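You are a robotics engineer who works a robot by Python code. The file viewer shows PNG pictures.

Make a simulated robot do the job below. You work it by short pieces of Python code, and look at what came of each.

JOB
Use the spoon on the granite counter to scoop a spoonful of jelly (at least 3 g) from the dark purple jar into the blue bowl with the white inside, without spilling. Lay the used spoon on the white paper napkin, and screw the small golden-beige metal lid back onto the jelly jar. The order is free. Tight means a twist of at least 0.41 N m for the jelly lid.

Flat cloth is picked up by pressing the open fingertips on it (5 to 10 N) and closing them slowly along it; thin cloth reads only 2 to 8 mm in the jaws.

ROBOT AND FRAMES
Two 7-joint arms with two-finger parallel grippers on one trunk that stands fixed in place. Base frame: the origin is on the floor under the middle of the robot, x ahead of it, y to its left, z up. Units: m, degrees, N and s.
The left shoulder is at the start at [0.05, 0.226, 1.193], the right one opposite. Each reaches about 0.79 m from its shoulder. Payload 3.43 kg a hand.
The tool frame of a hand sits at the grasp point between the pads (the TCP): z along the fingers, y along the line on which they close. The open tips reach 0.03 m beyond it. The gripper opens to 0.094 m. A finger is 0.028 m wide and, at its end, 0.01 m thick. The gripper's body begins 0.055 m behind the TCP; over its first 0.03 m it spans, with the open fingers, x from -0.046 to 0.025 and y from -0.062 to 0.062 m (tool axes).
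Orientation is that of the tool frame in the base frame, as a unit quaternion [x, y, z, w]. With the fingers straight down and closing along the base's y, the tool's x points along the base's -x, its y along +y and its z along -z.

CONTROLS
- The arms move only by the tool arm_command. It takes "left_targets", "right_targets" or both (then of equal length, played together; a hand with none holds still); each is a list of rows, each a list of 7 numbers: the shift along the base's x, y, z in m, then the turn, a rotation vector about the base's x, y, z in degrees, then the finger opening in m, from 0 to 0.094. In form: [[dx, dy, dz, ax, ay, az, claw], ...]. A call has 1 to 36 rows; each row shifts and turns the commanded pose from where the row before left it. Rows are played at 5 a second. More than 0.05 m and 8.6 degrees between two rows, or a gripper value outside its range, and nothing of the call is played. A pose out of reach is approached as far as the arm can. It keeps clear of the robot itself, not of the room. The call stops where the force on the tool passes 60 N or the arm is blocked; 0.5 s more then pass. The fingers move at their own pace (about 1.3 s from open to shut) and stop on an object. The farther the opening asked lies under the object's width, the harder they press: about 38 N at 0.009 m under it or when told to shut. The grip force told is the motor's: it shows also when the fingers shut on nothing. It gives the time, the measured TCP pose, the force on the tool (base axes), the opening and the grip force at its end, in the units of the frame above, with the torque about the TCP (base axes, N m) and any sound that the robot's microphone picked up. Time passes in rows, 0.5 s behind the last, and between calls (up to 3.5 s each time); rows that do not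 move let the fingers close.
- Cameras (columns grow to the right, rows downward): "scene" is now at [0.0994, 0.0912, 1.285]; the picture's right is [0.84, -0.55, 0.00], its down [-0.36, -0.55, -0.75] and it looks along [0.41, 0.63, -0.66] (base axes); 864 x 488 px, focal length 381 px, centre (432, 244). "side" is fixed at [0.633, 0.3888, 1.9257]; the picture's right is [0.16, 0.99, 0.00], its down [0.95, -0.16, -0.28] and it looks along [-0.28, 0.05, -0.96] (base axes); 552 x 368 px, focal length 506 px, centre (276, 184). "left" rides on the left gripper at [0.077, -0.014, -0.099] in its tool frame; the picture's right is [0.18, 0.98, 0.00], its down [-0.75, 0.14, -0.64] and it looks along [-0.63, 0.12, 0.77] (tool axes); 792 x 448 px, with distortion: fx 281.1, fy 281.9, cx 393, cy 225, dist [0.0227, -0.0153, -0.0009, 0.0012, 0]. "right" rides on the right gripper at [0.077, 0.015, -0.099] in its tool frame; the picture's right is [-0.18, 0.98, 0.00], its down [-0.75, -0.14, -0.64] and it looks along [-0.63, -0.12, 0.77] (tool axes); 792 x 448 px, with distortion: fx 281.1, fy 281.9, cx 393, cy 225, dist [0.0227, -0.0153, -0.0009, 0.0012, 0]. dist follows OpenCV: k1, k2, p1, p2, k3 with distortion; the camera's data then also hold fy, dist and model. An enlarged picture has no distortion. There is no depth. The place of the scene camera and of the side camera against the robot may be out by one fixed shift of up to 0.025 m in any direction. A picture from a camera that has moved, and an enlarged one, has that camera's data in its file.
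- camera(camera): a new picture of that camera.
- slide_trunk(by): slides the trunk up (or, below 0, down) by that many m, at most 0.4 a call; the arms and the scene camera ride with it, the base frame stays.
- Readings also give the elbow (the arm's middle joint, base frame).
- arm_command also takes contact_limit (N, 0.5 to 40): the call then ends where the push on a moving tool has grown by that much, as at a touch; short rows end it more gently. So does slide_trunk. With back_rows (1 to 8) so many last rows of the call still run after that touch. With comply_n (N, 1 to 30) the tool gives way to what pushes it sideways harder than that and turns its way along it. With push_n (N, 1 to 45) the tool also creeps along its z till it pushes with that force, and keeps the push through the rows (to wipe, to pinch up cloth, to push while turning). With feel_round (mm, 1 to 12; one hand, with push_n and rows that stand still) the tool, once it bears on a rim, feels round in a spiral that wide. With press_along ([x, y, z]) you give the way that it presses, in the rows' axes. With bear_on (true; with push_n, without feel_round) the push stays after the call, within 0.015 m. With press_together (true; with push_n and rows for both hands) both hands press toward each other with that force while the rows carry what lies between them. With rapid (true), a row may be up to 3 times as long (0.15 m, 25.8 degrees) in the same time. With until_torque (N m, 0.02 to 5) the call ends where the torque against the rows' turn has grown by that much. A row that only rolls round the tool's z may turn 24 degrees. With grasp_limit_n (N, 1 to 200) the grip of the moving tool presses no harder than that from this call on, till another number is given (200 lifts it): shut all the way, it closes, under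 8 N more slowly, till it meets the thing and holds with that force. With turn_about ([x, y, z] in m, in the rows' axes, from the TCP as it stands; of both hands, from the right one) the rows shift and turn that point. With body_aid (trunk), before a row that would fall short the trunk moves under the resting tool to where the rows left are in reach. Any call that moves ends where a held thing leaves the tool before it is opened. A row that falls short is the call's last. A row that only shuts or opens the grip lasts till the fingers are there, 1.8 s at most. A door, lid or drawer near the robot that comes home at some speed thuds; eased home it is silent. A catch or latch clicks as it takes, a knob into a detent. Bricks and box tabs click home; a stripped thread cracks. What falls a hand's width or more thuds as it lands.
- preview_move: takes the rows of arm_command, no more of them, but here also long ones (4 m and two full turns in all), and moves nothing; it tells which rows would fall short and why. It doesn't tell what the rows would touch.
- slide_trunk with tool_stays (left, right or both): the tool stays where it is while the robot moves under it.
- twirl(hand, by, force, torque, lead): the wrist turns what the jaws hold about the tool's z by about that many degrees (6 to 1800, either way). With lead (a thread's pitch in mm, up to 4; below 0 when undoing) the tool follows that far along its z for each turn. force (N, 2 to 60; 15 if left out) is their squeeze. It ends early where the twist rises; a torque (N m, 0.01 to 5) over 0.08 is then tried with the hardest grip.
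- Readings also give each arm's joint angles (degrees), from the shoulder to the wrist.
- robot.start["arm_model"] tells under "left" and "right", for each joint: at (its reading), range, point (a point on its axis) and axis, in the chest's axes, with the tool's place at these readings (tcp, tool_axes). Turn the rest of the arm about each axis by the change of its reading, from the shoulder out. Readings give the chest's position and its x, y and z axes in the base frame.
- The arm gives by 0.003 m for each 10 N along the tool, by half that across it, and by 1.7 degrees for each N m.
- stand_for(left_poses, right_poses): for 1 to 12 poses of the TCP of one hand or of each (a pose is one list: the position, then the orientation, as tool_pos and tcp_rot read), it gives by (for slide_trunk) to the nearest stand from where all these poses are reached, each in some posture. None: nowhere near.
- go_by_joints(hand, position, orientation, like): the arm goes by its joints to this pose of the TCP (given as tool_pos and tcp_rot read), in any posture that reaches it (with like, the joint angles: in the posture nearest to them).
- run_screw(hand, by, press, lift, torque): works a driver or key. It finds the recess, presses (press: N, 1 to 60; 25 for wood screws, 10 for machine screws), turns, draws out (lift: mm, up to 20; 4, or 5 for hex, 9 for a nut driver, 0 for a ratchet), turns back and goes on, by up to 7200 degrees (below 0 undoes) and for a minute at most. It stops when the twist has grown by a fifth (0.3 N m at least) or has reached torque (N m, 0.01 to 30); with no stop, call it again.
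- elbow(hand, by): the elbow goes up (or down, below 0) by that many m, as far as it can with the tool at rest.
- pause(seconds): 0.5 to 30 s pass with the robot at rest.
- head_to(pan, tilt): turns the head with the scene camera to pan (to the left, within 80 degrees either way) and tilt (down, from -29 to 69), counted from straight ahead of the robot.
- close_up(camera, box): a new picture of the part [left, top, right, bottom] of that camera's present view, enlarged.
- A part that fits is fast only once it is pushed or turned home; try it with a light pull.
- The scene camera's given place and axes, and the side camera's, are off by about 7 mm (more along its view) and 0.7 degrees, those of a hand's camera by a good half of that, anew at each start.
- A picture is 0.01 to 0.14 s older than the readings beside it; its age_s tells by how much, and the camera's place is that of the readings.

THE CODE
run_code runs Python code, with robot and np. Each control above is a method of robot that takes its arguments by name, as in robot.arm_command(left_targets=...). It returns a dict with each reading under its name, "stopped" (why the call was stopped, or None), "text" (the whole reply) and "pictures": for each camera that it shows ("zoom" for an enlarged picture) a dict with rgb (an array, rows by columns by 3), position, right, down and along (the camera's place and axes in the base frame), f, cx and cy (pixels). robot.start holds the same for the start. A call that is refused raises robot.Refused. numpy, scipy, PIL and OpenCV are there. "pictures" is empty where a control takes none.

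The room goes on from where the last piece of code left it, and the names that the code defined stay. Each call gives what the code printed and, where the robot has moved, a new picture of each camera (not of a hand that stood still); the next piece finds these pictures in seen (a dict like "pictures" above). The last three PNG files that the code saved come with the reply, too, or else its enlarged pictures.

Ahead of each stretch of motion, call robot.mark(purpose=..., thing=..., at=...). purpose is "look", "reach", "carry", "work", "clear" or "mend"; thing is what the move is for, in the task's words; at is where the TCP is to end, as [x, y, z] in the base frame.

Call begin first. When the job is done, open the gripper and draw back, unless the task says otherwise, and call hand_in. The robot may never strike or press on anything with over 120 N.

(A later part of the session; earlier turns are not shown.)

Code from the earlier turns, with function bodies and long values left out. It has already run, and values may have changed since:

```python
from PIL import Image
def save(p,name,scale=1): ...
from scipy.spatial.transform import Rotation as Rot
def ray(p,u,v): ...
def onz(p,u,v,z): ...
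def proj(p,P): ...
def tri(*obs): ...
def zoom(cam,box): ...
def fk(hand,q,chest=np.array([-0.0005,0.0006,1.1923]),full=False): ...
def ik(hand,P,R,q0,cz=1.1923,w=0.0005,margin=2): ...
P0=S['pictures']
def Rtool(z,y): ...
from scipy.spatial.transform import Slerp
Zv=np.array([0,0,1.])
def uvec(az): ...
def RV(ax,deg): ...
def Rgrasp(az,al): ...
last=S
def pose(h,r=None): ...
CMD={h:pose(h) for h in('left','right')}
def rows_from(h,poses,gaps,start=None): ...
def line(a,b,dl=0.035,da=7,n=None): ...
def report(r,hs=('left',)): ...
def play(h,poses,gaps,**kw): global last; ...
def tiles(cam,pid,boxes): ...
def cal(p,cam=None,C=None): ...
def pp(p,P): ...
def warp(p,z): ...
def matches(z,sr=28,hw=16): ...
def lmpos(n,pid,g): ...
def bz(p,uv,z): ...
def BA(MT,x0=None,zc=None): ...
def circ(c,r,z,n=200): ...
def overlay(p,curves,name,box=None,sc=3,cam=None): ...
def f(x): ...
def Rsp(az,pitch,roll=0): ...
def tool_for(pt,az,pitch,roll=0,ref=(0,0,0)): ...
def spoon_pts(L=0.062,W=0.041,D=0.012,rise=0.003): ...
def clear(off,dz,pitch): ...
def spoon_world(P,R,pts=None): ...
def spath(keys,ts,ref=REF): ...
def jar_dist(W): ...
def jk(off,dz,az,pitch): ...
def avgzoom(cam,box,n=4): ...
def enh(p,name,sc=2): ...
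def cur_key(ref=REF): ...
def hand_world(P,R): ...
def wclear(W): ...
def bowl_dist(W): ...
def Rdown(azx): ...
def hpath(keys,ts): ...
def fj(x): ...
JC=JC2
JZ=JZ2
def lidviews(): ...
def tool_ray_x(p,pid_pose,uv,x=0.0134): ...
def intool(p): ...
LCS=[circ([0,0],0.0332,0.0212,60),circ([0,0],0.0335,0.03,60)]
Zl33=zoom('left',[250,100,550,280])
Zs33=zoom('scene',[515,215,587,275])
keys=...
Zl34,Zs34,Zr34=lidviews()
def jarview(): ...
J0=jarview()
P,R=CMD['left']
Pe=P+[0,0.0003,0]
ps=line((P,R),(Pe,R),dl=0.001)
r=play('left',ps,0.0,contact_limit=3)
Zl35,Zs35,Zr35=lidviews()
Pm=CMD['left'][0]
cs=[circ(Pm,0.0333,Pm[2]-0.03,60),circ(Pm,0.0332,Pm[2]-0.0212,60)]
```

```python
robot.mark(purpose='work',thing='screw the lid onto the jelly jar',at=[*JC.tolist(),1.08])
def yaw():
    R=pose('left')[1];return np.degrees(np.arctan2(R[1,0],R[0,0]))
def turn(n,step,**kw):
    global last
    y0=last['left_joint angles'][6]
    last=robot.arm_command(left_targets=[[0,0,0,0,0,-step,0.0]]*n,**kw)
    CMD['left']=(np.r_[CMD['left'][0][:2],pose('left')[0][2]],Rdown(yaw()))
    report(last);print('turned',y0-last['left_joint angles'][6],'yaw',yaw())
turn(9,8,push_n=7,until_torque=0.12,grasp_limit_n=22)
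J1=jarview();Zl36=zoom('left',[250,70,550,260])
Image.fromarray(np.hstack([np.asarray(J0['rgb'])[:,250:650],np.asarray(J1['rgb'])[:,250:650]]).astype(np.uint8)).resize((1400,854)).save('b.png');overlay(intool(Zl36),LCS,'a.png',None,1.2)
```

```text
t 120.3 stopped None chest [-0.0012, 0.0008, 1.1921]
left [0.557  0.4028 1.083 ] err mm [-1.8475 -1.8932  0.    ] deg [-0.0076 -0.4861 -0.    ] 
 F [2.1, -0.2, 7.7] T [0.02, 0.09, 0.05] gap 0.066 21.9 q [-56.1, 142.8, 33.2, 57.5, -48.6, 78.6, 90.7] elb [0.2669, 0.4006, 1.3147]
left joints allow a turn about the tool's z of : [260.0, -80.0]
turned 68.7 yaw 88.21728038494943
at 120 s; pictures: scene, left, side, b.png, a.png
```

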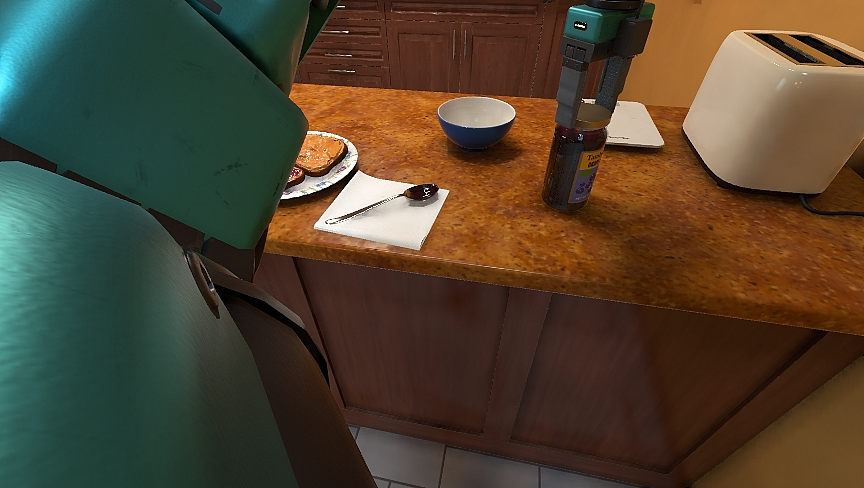

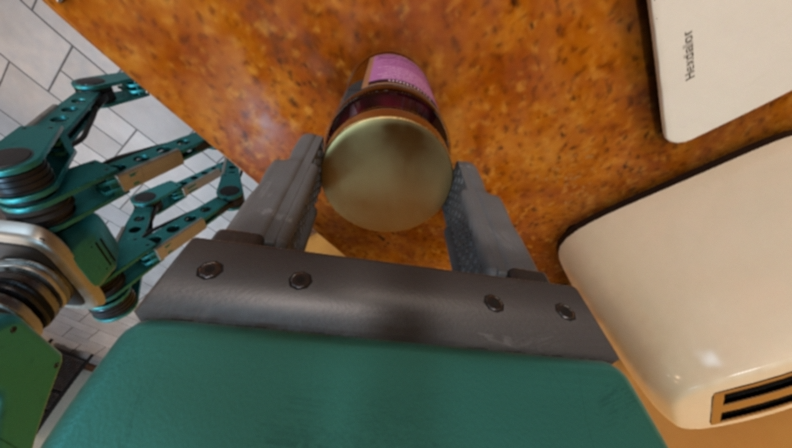

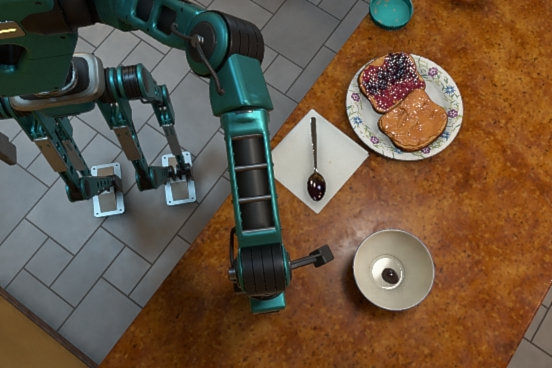

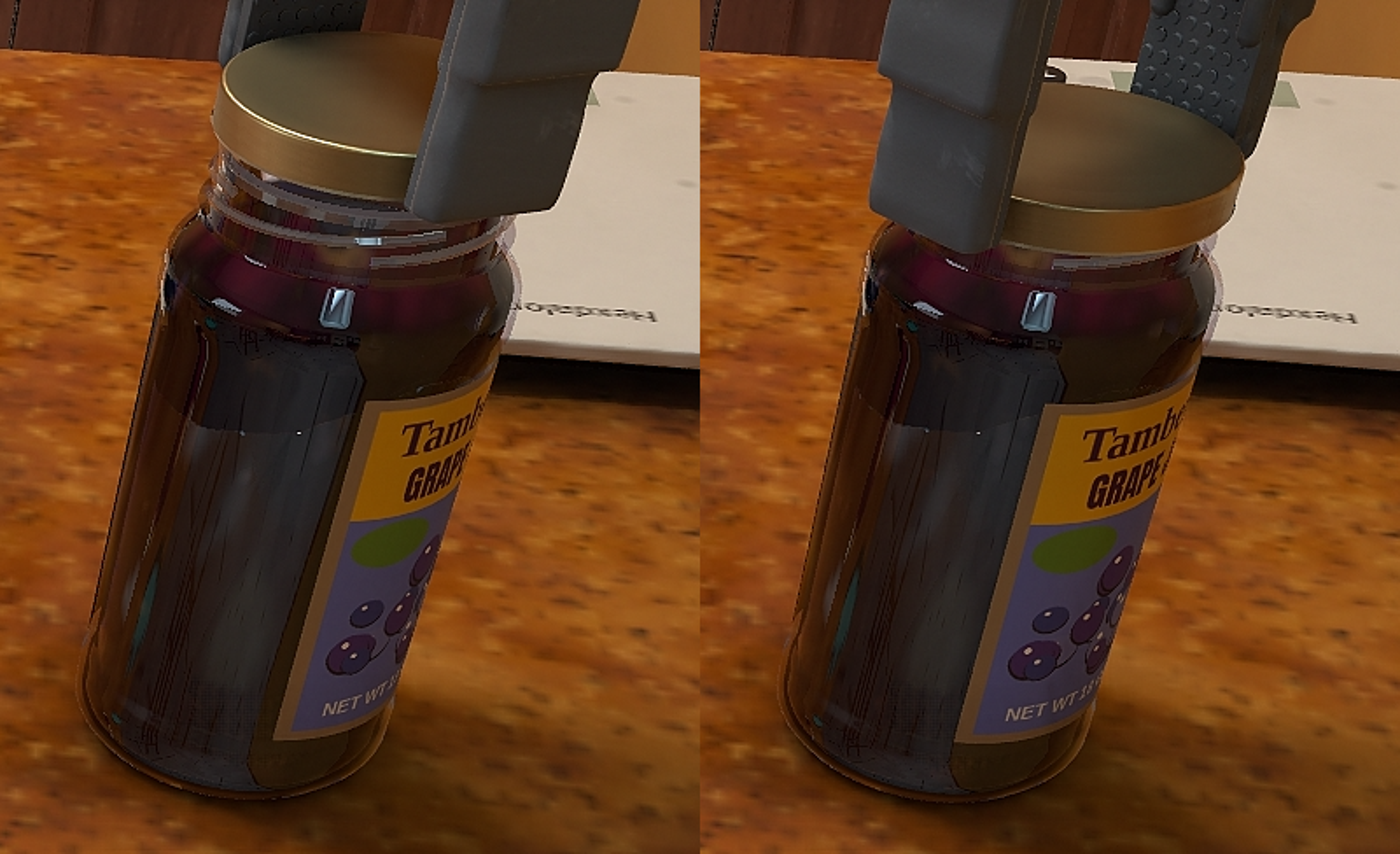

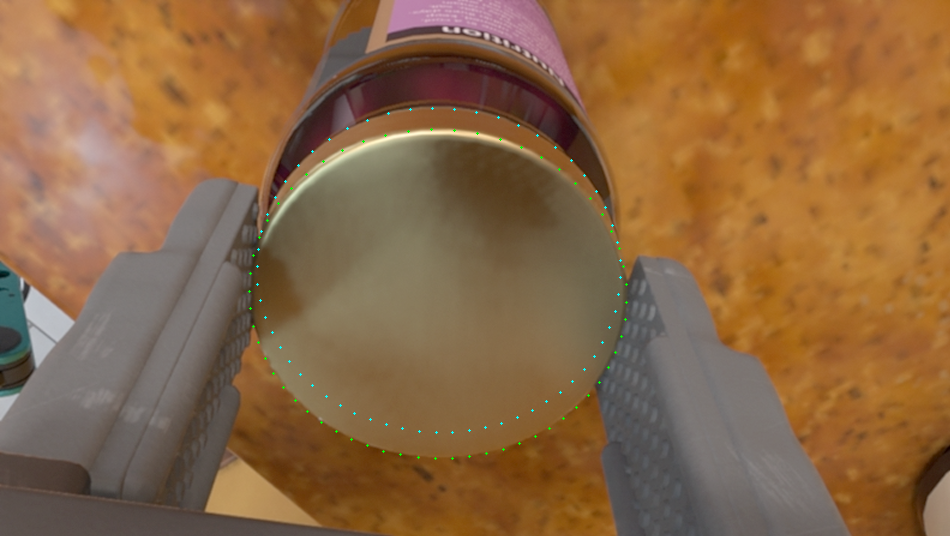

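```python
def label_az(p,c=None):
    c=JC if c is None else c
    azs=np.arange(150,290,0.5);im=np.asarray(p['rgb'],float)
    uv=proj(cal(p),np.c_[c[0]+0.0365*np.cos(np.radians(azs)),c[1]+0.0365*np.sin(np.radians(azs)),np.full(len(azs),1.002)]).round().astype(int)
    col=im[uv[:,1].clip(0,im.shape[0]-1),uv[:,0].clip(0,im.shape[1]-1)]
    y=(col[:,0]>80)&(col[:,2]<0.22*col[:,0])
    return azs[np.argmax(y)] if y.any() else None
A0=label_az(J0);print(A0,label_az(J1))
def turn(n,step,pre=0,post=0,**kw):
    global last
    y0=yaw()
    last=robot.arm_command(left_targets=[[0,0,0,0,0,0,0.0]]*pre+[[0,0,0,0,0,-step,0.0]]*n+[[0,0,0,0,0,0,0.0]]*post,**kw)
    CMD['left']=(np.r_[CMD['left'][0][:2],pose('left')[0][2]],Rdown(yaw()))
    report(last);print('turned',(y0-yaw())%360,'yaw',yaw())
turn(6,10,pre=2,push_n=15,until_torque=0.12,grasp_limit_n=30)
J2=jarview();a2=label_az(J2);print(a2)
if not last['stopped'] and a2 and abs(a2-label_az(J1))<3:
    turn(14,12,pre=2,push_n=15,until_torque=0.12)
    J2=jarview();print(label_az(J2))
Zl37=zoom('left',[250,70,550,260])
Image.fromarray(np.hstack([np.asarray(J1['rgb'])[:,250:650],np.asarray(J2['rgb'])[:,250:650]]).astype(np.uint8)).resize((1400,854)).save('b.png');overlay(intool(Zl37),LCS,'a.png',None,1.2)
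```

```text
237.5 231.0
t 121.8 stopped stopped in row 5 (left hand): the torque grew by the amount asked; the commanded pose is now the measured one chest [-0.0001, -0.0002, 1.1919]
left [0.5609 0.4027 1.0833] err mm [ 2.0525 -1.9932  0.    ] deg [ 0.1954 -0.4302 -0.0009] 
 F [0.3, 0.5, 2.6] T [0.02, 0.1, -0.06] gap 0.0658 29.7 q [-56.5, 142.8, 33.7, 57.1, -49.0, 78.8, 79.4] elb [0.267, 0.4041, 1.3168]
left joints allow a turn about the tool's z of : [250.0, -90.0]
stopped in row 5 (left hand) : the torque grew by the amount asked; the commanded pose is now the measured one
turned 11.290445386063851 yaw 76.92683499888558
231.0
at 122 s; pictures: scene, left, side, b.png, a.png
```

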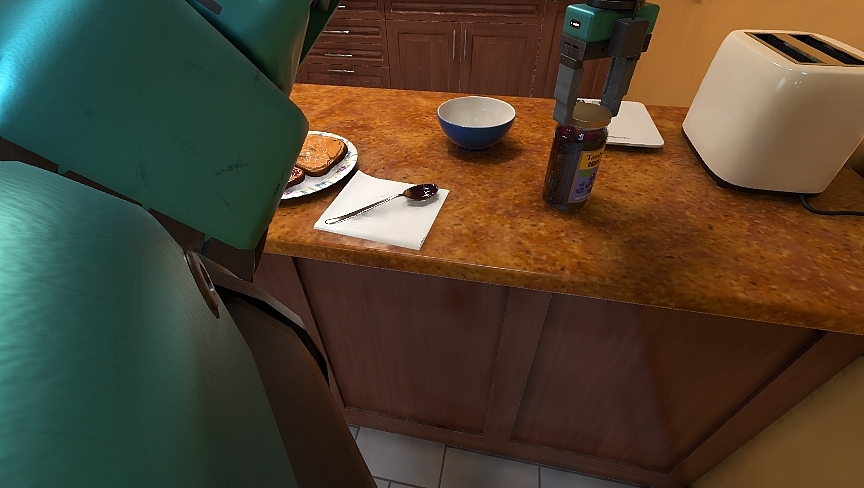

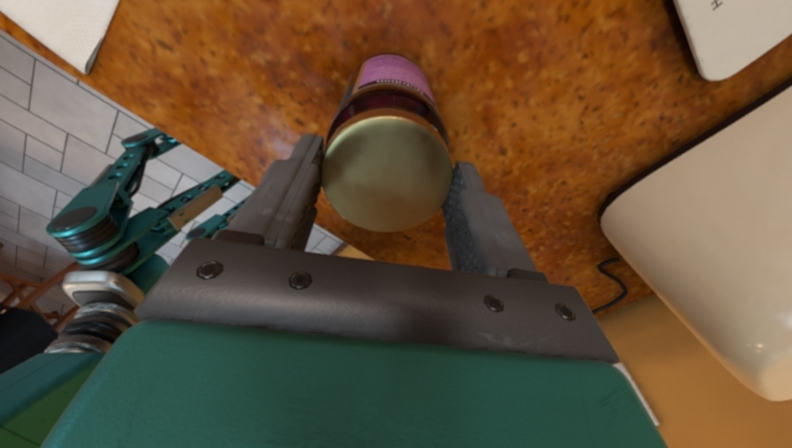

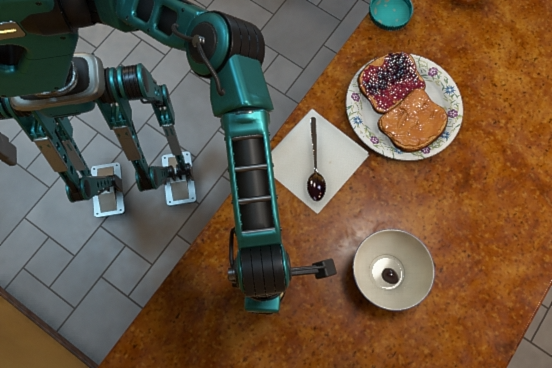

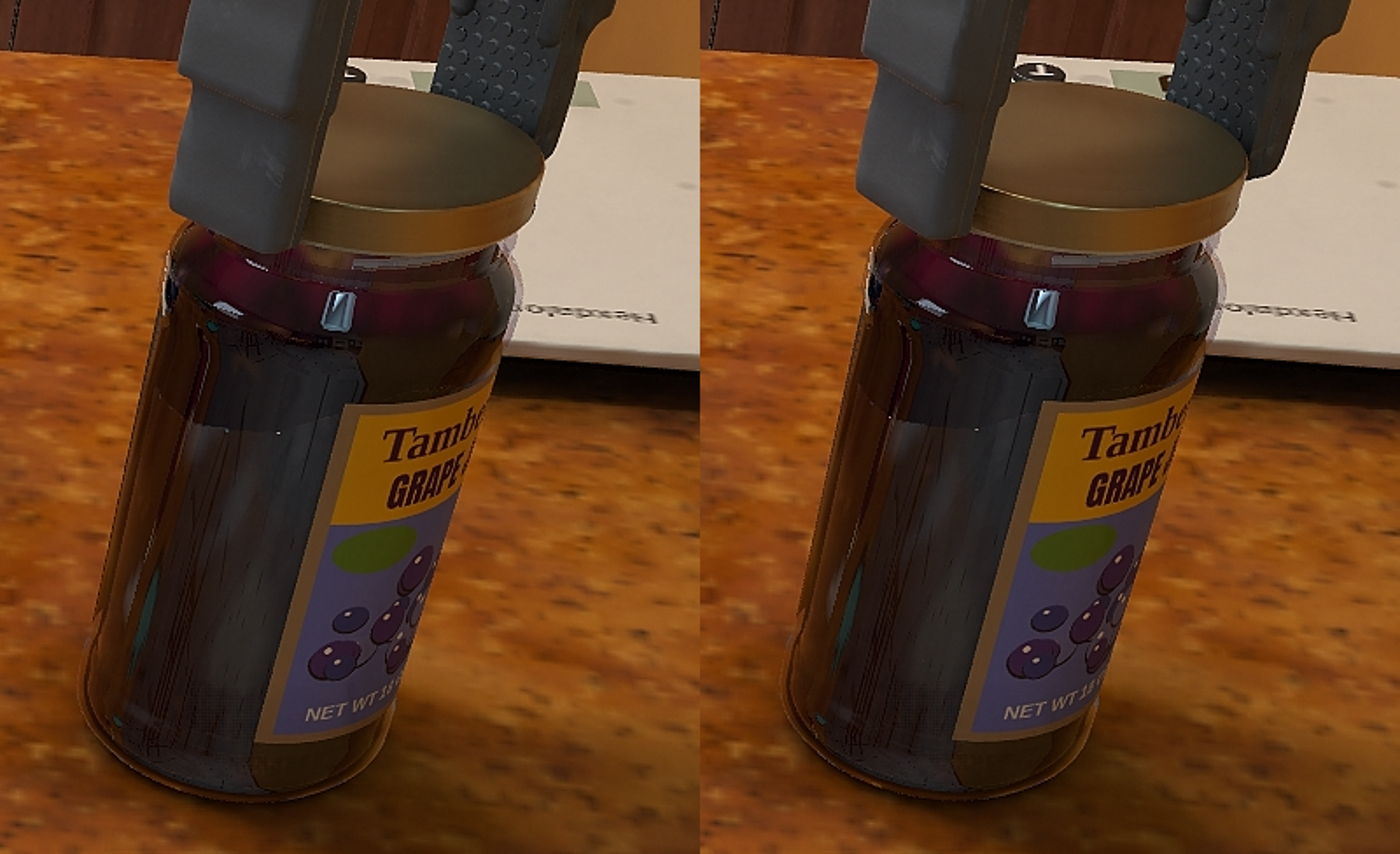

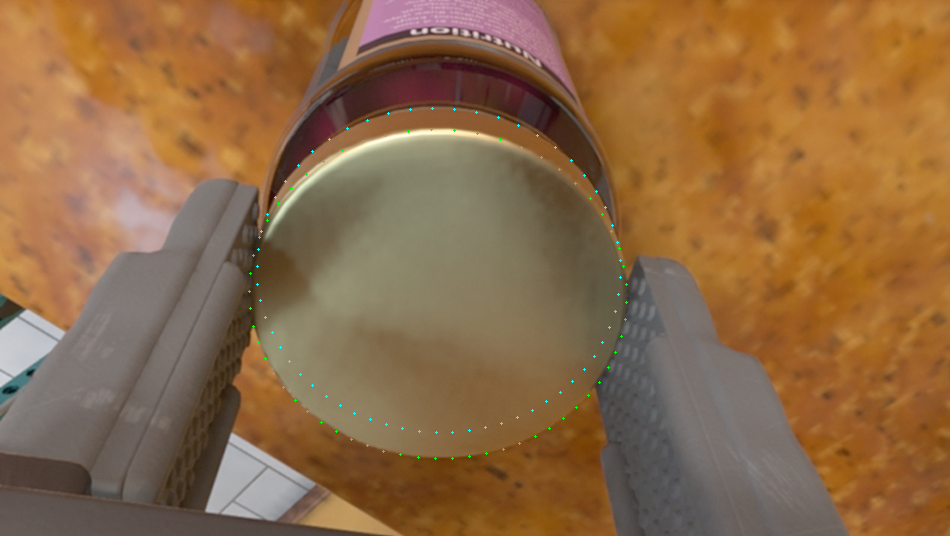

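```python
a1=label_az(J2)
turn(5,10,push_n=2.5,until_torque=0.17,grasp_limit_n=25)
J3=jarview();a2=label_az(J3);print(a2)
if not last['stopped'] and a2 and abs(a2-a1)<3:
    turn(15,12,push_n=2.5,until_torque=0.09)
    J3=jarview();print(label_az(J3))
Zl38=zoom('left',[250,70,550,260])
Image.fromarray(np.hstack([np.asarray(J2['rgb'])[:,250:650],np.asarray(J3['rgb'])[:,250:650]]).astype(np.uint8)).resize((1400,854)).save('b.png');overlay(intool(Zl38),LCS,'a.png',None,1.2)
```

```text
t 123.9 stopped None chest [-0.0, -0.0, 1.1921]
left [0.5604 0.4031 1.0833] err mm [ 1.5525 -1.5932  0.    ] deg [-0.3072 -0.1922 -0.0001] 
 F [-1.0, -0.9, 0.1] T [-0.01, 0.03, 0.09] gap 0.0661 23.3 q [-58.1, 141.1, 38.6, 56.9, -52.9, 80.7, 30.8] elb [0.2674, 0.4068, 1.3092]
left joints allow a turn about the tool's z of : [200.0, -140.0]
turned 49.74361771695677 yaw 27.183217281928812
181.0
at 124 s; pictures: scene, left, side, b.png, a.png
```

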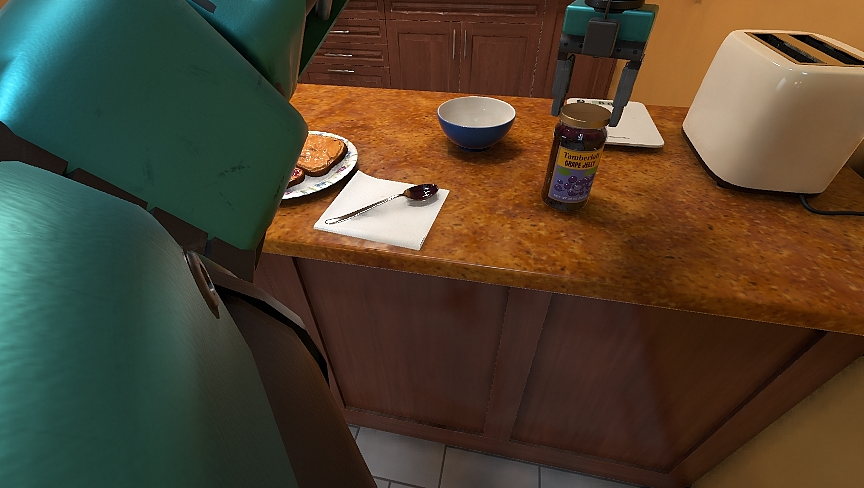

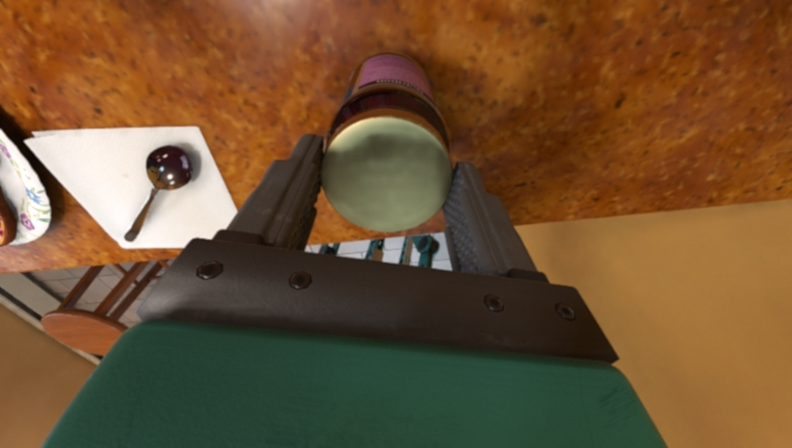

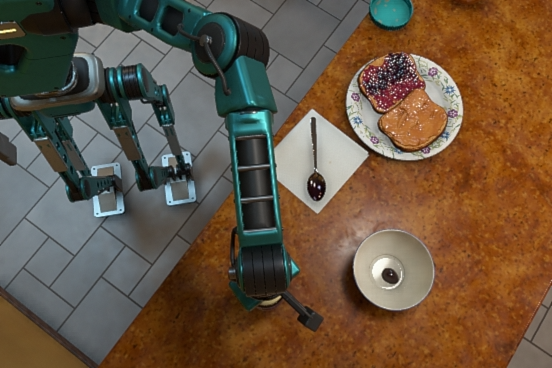

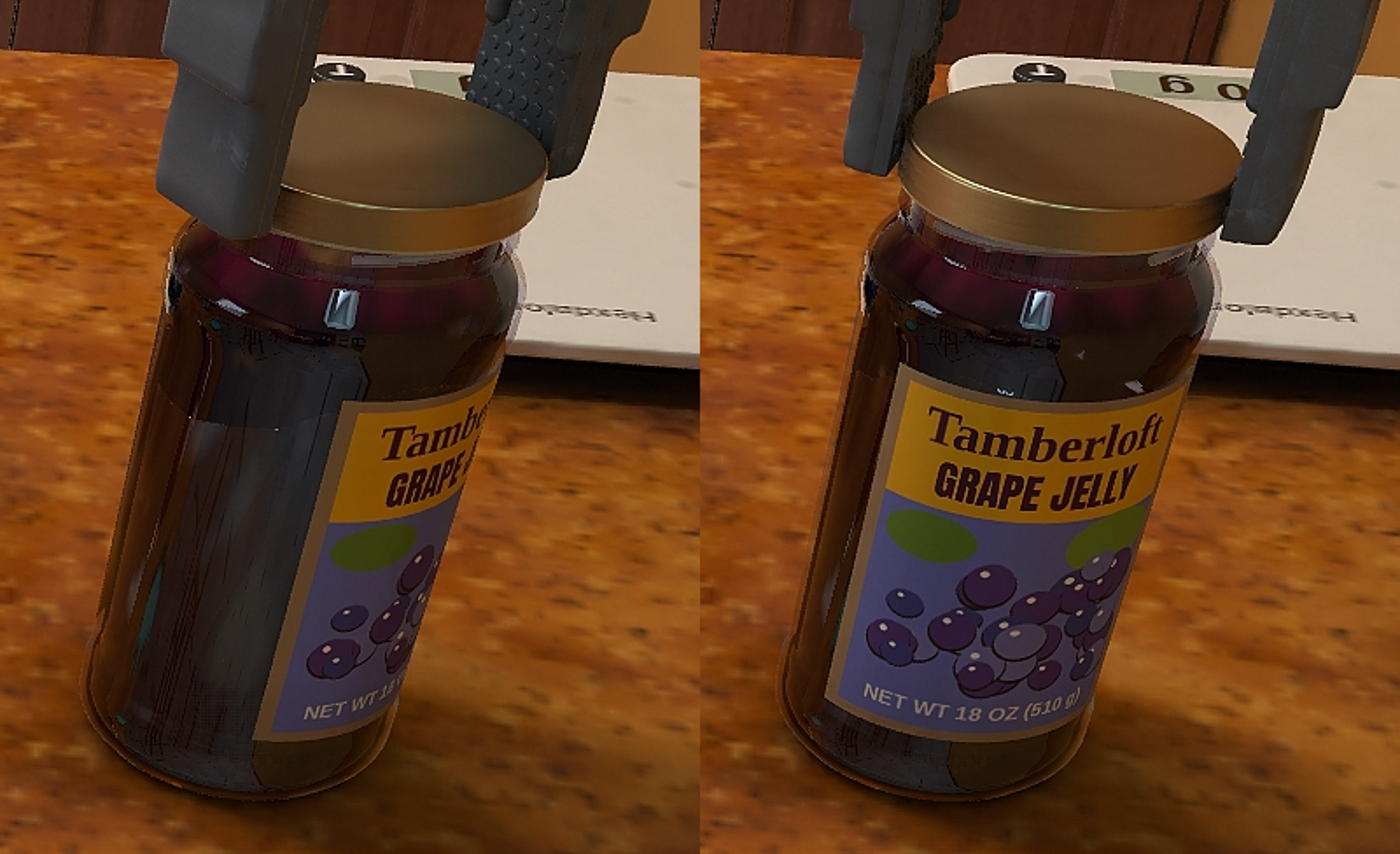

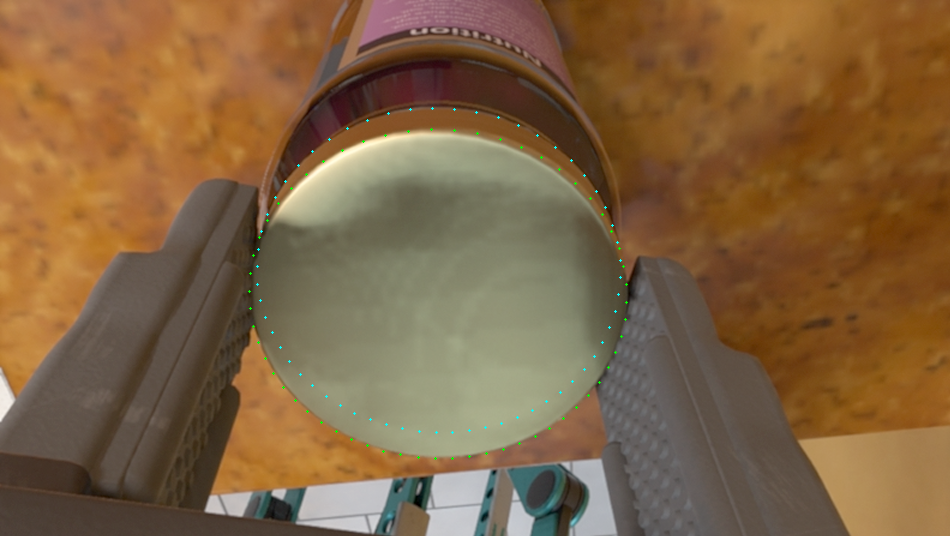

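```python
def Rside(az,pitch=0):
    z=uvec(az)*np.cos(np.radians(pitch))-Zv*np.sin(np.radians(pitch));return Rtool(z,uvec(az-90))
J00=JC.copy()
for cz in(1.0,1.03,1.06,1.09):
  for az,pit in((66,0),(66,8)):
    o=[]
    for d in(0.04,0.05,0.06,0.07,0.08,0.09):
        P=np.r_[J00,1.0]-d*uvec(66);q,e,ea=ik('right',P,Rside(az,pit),[90,-20,-90,45,0,0,-90],cz=cz,margin=.7);o.append(round(e*1000))
    ql,el,_=ik('left',np.r_[J00,1.081]-0.05*uvec(66),Rdown(83),last['left_joint angles'],cz=cz)
    print(cz,az,pit,o,q.round(),'left',ql.round(),round(el,4))
```

```text
1.0 66 0 [24, 14, 4, 0, 0, 0] [ 90. -15. -90.  57.   0.  -6. -90.] left [-55. 145.  75.  45. -74. 113.  93.] 0.0038
1.0 66 8 [26, 16, 6, 0, 0, 0] [ 104.  -17. -106.   56.   14.   -4.  -81.] left [-55. 145.  75.  45. -74. 113.  93.] 0.0038
1.03 66 0 [25, 15, 5, 0, 0, 0] [ 84. -15. -87.  57.  -4.  -6. -93.] left [-52. 145.  60.  49. -63. 106.  92.] 0.0
1.03 66 8 [26, 16, 6, 0, 0, 0] [  98.  -17. -103.   56.   10.   -5.  -84.] left [-52. 145.  60.  49. -63. 106.  92.] 0.0
1.06 66 0 [26, 16, 6, 0, 0, 0] [ 78. -16. -85.  56.  -9.  -5. -96.] left [-48. 145.  46.  55. -54.  97.  92.] 0.0
1.06 66 8 [27, 17, 7, 0, 0, 0] [  92.  -16. -101.   56.    6.   -6.  -87.] left [-48. 145.  46.  55. -54.  97.  92.] 0.0
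1.09 66 0 [28, 19, 9, 0, 0, 0] [ 72. -17. -82.  54. -12.  -3. -99.] left [-47. 145.  39.  60. -50.  91.  92.] 0.0
1.09 66 8 [28, 18, 8, 0, 0, 0] [ 86. -17. -98.  55.   1.  -5. -90.] left [-47. 145.  39.  60. -50.  91.  92.] 0.0
at 124 s; pictures: none, as the robot has not moved
```

```python
for az,pit in((60,8),(66,8),(72,8)):
    o=[]
    for d in(0.07,0.08,0.09,0.10,0.11,0.12):
        P=np.r_[J00,0.99]-d*uvec(66);q,e,ea=ik('right',P,Rside(az,pit),[90,-20,-110,45,0,0,-90],margin=.7);o.append(round(e*1000))
    print(az,pit,o,q.round(),fk('right',q,full=True)[2][3])
JN=J00-0.11*uvec(70)[:2];print(JN,(JN.sum()-0.70)/1.414)
for uv in((365,15),(230,192),(100,365)):print(onz(cal(P0['side'],'side'),*uv,0.9144))
Rr=Rside(66,8);Pr=np.r_[JN,0.988]-0.006*uvec(66)
CMD['right']=pose('right')
pre=(Pr-0.075*uvec(66)+[0,0,0.012],Rr)
ps=line(CMD['right'],pre,da=7)+line(pre,(Pr,Rr),dl=0.015)
print(len(ps),robot.preview_move(right_targets=rows_from('right',ps,0.094))['text'])
q=last['right_joint angles']
for p in ps[::2]+ps[-1:]:
    q,e,ea=ik('right',*p,q);print(p[0],q.round(),round(e,4),fk('right',q,full=True)[2][3],fk('right',q,full=True)[2][5])
```

```text
60 8 [14, 4, 0, 0, 0, 0] [ 64. -12. -89.  59. -23. -13. -90.] [ 0.3123 -0.1397  1.0643]
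66 8 [14, 5, 0, 0, 0, 0] [  64.  -12.  -87.   56.  -15.   -3. -100.] [ 0.3124 -0.1415  1.0633]
72 8 [17, 8, 0, 0, 0, 0] [  66.  -13.  -89.   51.   -7.    6. -106.] [ 0.3166 -0.1395  1.0735]
[0.5212 0.301 ] 0.08645848378453837
[-0.0152  0.7244  0.9144]
[0.3492 0.3632 0.9144]
[0.6395 0.0797 0.9144]
25 every row is in reach
[0.3519 0.0453 1.2655] [120.   6. -76.  81. -59. 106. -91.] 0.0 [ 0.3115 -0.2391  1.3468] [0.3599 0.0307 1.4548]
[0.367  0.0655 1.236 ] [114.   8. -77.  82. -59.  96. -83.] 0.0 [ 0.3252 -0.2487  1.3195] [0.3879 0.0212 1.4196]
[0.3822 0.0857 1.2065] [108.  10. -78.  84. -60.  85. -76.] 0.0 [ 0.336  -0.2596  1.2896] [0.4101 0.0112 1.3791]
[0.3973 0.1059 1.177 ] [102.  12. -79.  87. -63.  74. -69.] 0.0 [ 0.3434 -0.2699  1.258 ] [0.426  0.0025 1.3338]
[0.4125 0.1261 1.1475] [ 96.  14. -80.  89. -66.  61. -61.] 0.0 [ 0.3475 -0.278   1.2255] [ 0.4356 -0.0032  1.2848]
[0.4277 0.1463 1.118 ] [ 90.  15. -82.  90. -70.  48. -54.] 0.0 [ 0.3486 -0.282   1.1936] [ 0.4392 -0.0044  1.2331]
[0.4428 0.1665 1.0885] [ 84.  14. -85.  91. -76.  34. -44.] 0.0 [ 0.3477 -0.28    1.1642] [0.4376 0.0001 1.1801]
[0.458  0.1866 1.059 ] [ 79.  12. -89.  89. -88.  20. -29.] 0.0 [ 0.3456 -0.2703  1.1377] [0.4316 0.0112 1.1271]
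[0.4731 0.2068 1.0295] [  63.    8.  -78.   85. -116.   19.  -10.] 0.0 [ 0.3217 -0.2467  1.0575] [0.4226 0.0295 1.0754]
[0.4883 0.227  1.    ] [  46.   -1.  -65.   79. -135.   18.   -4.] 0.0 [ 0.2755 -0.2034  0.9894] [0.4118 0.0551 1.0264]
[0.4984 0.2499 0.996 ] [  50.   -5.  -67.   71. -131.   15.   -5.] 0.0 [ 0.284  -0.1816  1.0029] [0.4219 0.078  1.0224]
[0.5086 0.2727 0.992 ] [  54.   -9.  -72.   63. -126.   10.   -6.] 0.0 [ 0.2941 -0.1594  1.0232] [0.4321 0.1008 1.0184]
[0.5188 0.2955 0.988 ] [  62.  -13.  -84.   52. -118.    1.   -1.] 0.0 [ 0.308  -0.1347  1.0591] [0.4423 0.1236 1.0144]
[0.5188 0.2955 0.988 ] [  62.  -13.  -84.   52. -118.    1.   -1.] 0.0 [ 0.308  -0.1347  1.0591] [0.4423 0.1236 1.0144]
at 124 s; pictures: scene, side
```

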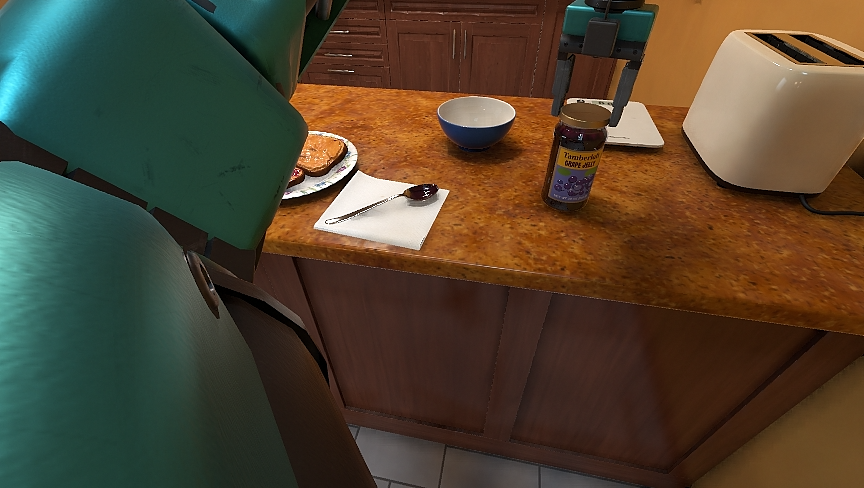

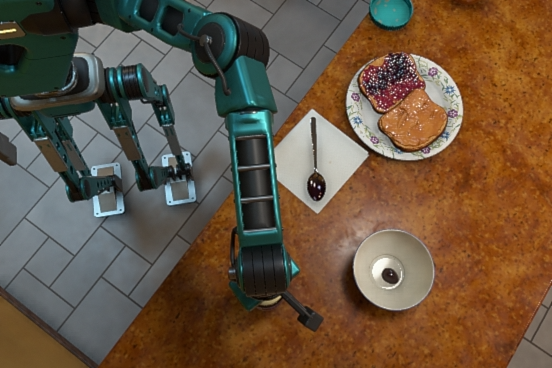

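```python
JN=np.array([0.530,0.305])
robot.mark(purpose='carry',thing='jelly jar within reach of the right hand',at=[*JN.tolist(),1.083])
CMD['left']=(np.r_[J00,1.0833],pose('left')[1])
P,R=CMD['left']
ps=line((P,R),(P+[0,0,0.005],Rdown(yaw())),dl=0.001)
r=play('left',ps+[ps[-1]]*2,0.0)
J4=jarview();Zl39=zoom('left',[250,70,550,260])
Image.fromarray(np.hstack([np.asarray(J3['rgb'])[:,250:650],np.asarray(J4['rgb'])[:,250:650]]).astype(np.uint8)).resize((1400,854)).save('b.png');overlay(intool(Zl39),LCS,'a.png',None,1.2)
```

```text
t 125.4 stopped None chest [0.0007, -0.0002, 1.1922]
left [0.5597 0.4037 1.0854] err mm [ 0.8525 -0.6932 -2.9   ] deg [-0.3072 -0.1922 -0.0001] 
 F [1.4, 0.6, -6.3] T [-0.03, -0.03, -0.01] gap 0.0661 23.4 q [-57.9, 141.1, 38.6, 56.8, -52.8, 80.9, 30.7] elb [0.264, 0.4073, 1.3111]
left_mean force : [-0.14, 0.11, -5.91]
right_mean force : [-0.22, -0.46, -0.01]
left joints allow a turn about the tool's z of : [200.0, -140.0]
at 125 s; pictures: scene, side, b.png, a.png
```

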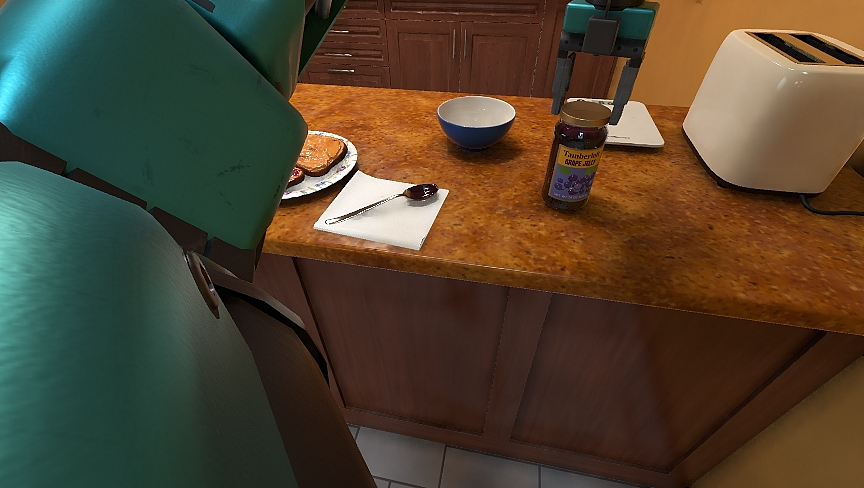

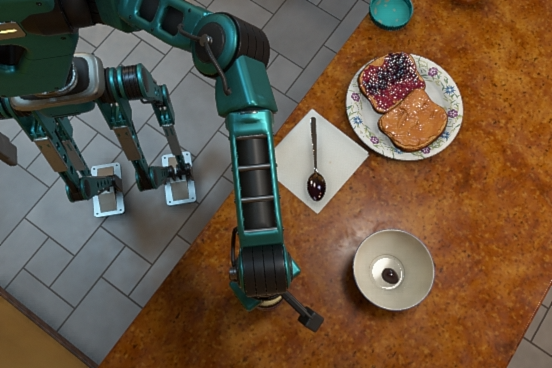

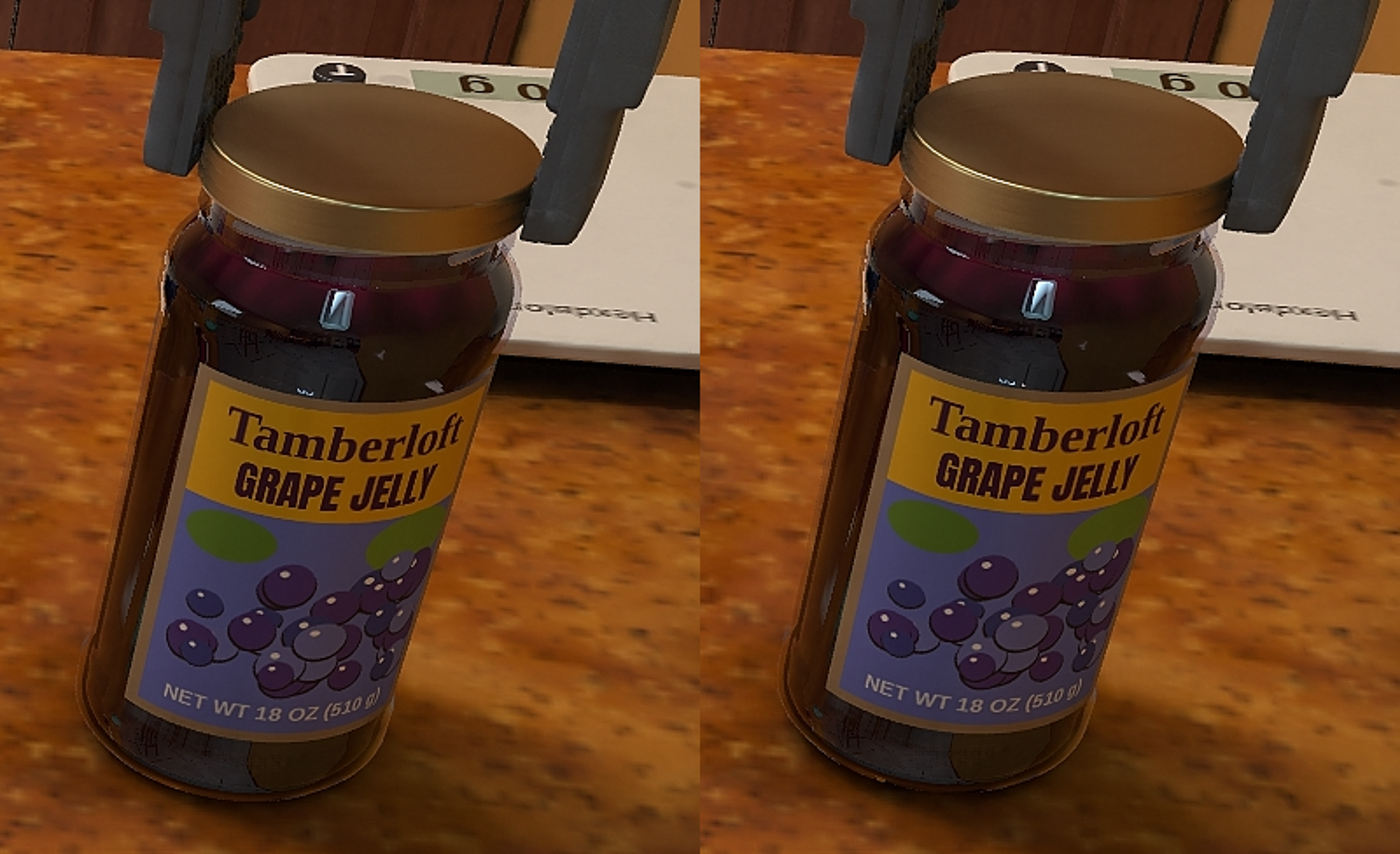

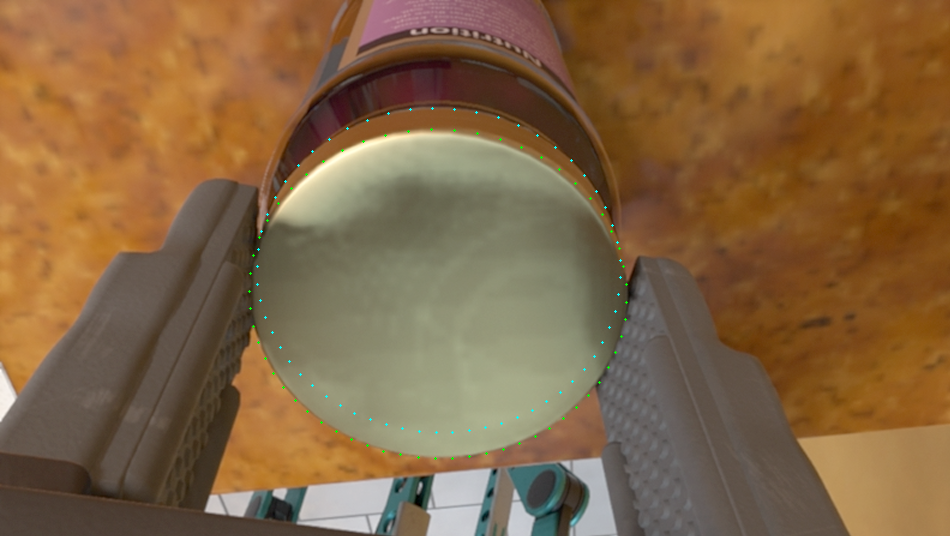

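```python
def ease(a,b,n):
    sl=Slerp([0,1],Rot.from_matrix([a[1],b[1]]));ts=np.arange(1,n+1)/n;ts=0.4*ts+0.6*(3*ts**2-2*ts**3);ts=np.clip(ts,0,1)
    return [(a[0]+(b[0]-a[0])*t,sl(t).as_matrix()) for t in ts]
Pr=np.r_[JN,0.99]-0.006*uvec(66)
preR=(Pr-0.075*uvec(66)+[0,0,0.012],Rr)
CMD['right']=pose('right')
psR=ease(CMD['right'],preR,23)
LT=(np.r_[JN,1.0893],Rdown(yaw()+56))
psL=ease(CMD['left'],LT,17);psL+=line(LT,(np.r_[JN,1.0833],LT[1]),n=6)
rl,rr=rows_from('left',psL,0.0),rows_from('right',psR,0.094)
print(np.linalg.norm(np.array(rr)[:,3:6],axis=1).max())
pv=robot.preview_move(left_targets=rl,right_targets=rr);print(pv['text'])
if 'every row' in pv['text']:
    last=robot.arm_command(left_targets=rl,right_targets=rr);CMD['left']=psL[-1];CMD['right']=psR[-1]
    report(last,('left','right'))
    Zr40=zoom('right',[220,40,580,330]);Zr40['cam']='right'
    Zs40=zoom('scene',[560,110,720,270]);Zs40['cam']='scene'
    cs=[circ(JN,0.0362,0.918,60),circ(JN,0.0362,0.99,60),circ(JN,0.0333,1.0533,60)]
    overlay(Zr40,cs,'a.png',None,1.4);overlay(Zs40,cs,'b.png',None,1.5)
```

```text
7.429594075619942
every row is in reach
t 130.5 stopped None chest [-0.0001, -0.0002, 1.1943]
left [0.5297 0.3037 1.0834] err mm [-0.3 -1.3  0.1] deg [ 0.1522 -0.1714 -0.5634] 
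 F [-0.8, -0.2, -3.1] T [0.04, 0.0, 0.0] gap 0.0661 22.7 q [-51.0, 144.1, 37.8, 77.2, -53.0, 74.4, 104.3] elb [0.2555, 0.3933, 1.3363]
right [0.4952 0.2329 1.0003] err mm [-1.8543  1.8972 -1.7   ] deg [ 0.0624  0.1568 -0.073 ] 
 F [-0.9, -0.1, 0.1] T [-0.03, -0.01, -0.02] gap 0.094 0.1 q [88.7, -4.5, -121.6, 76.0, -52.2, -25.8, -26.2] elb [0.3508, -0.1851, 1.1776]
left joints allow a turn about the tool's z of : [280.0, -70.0]
right joints allow a turn about the tool's z of : [360.0, -170.0]
at 130 s; pictures: scene, right, left, side, a.png, b.png
```

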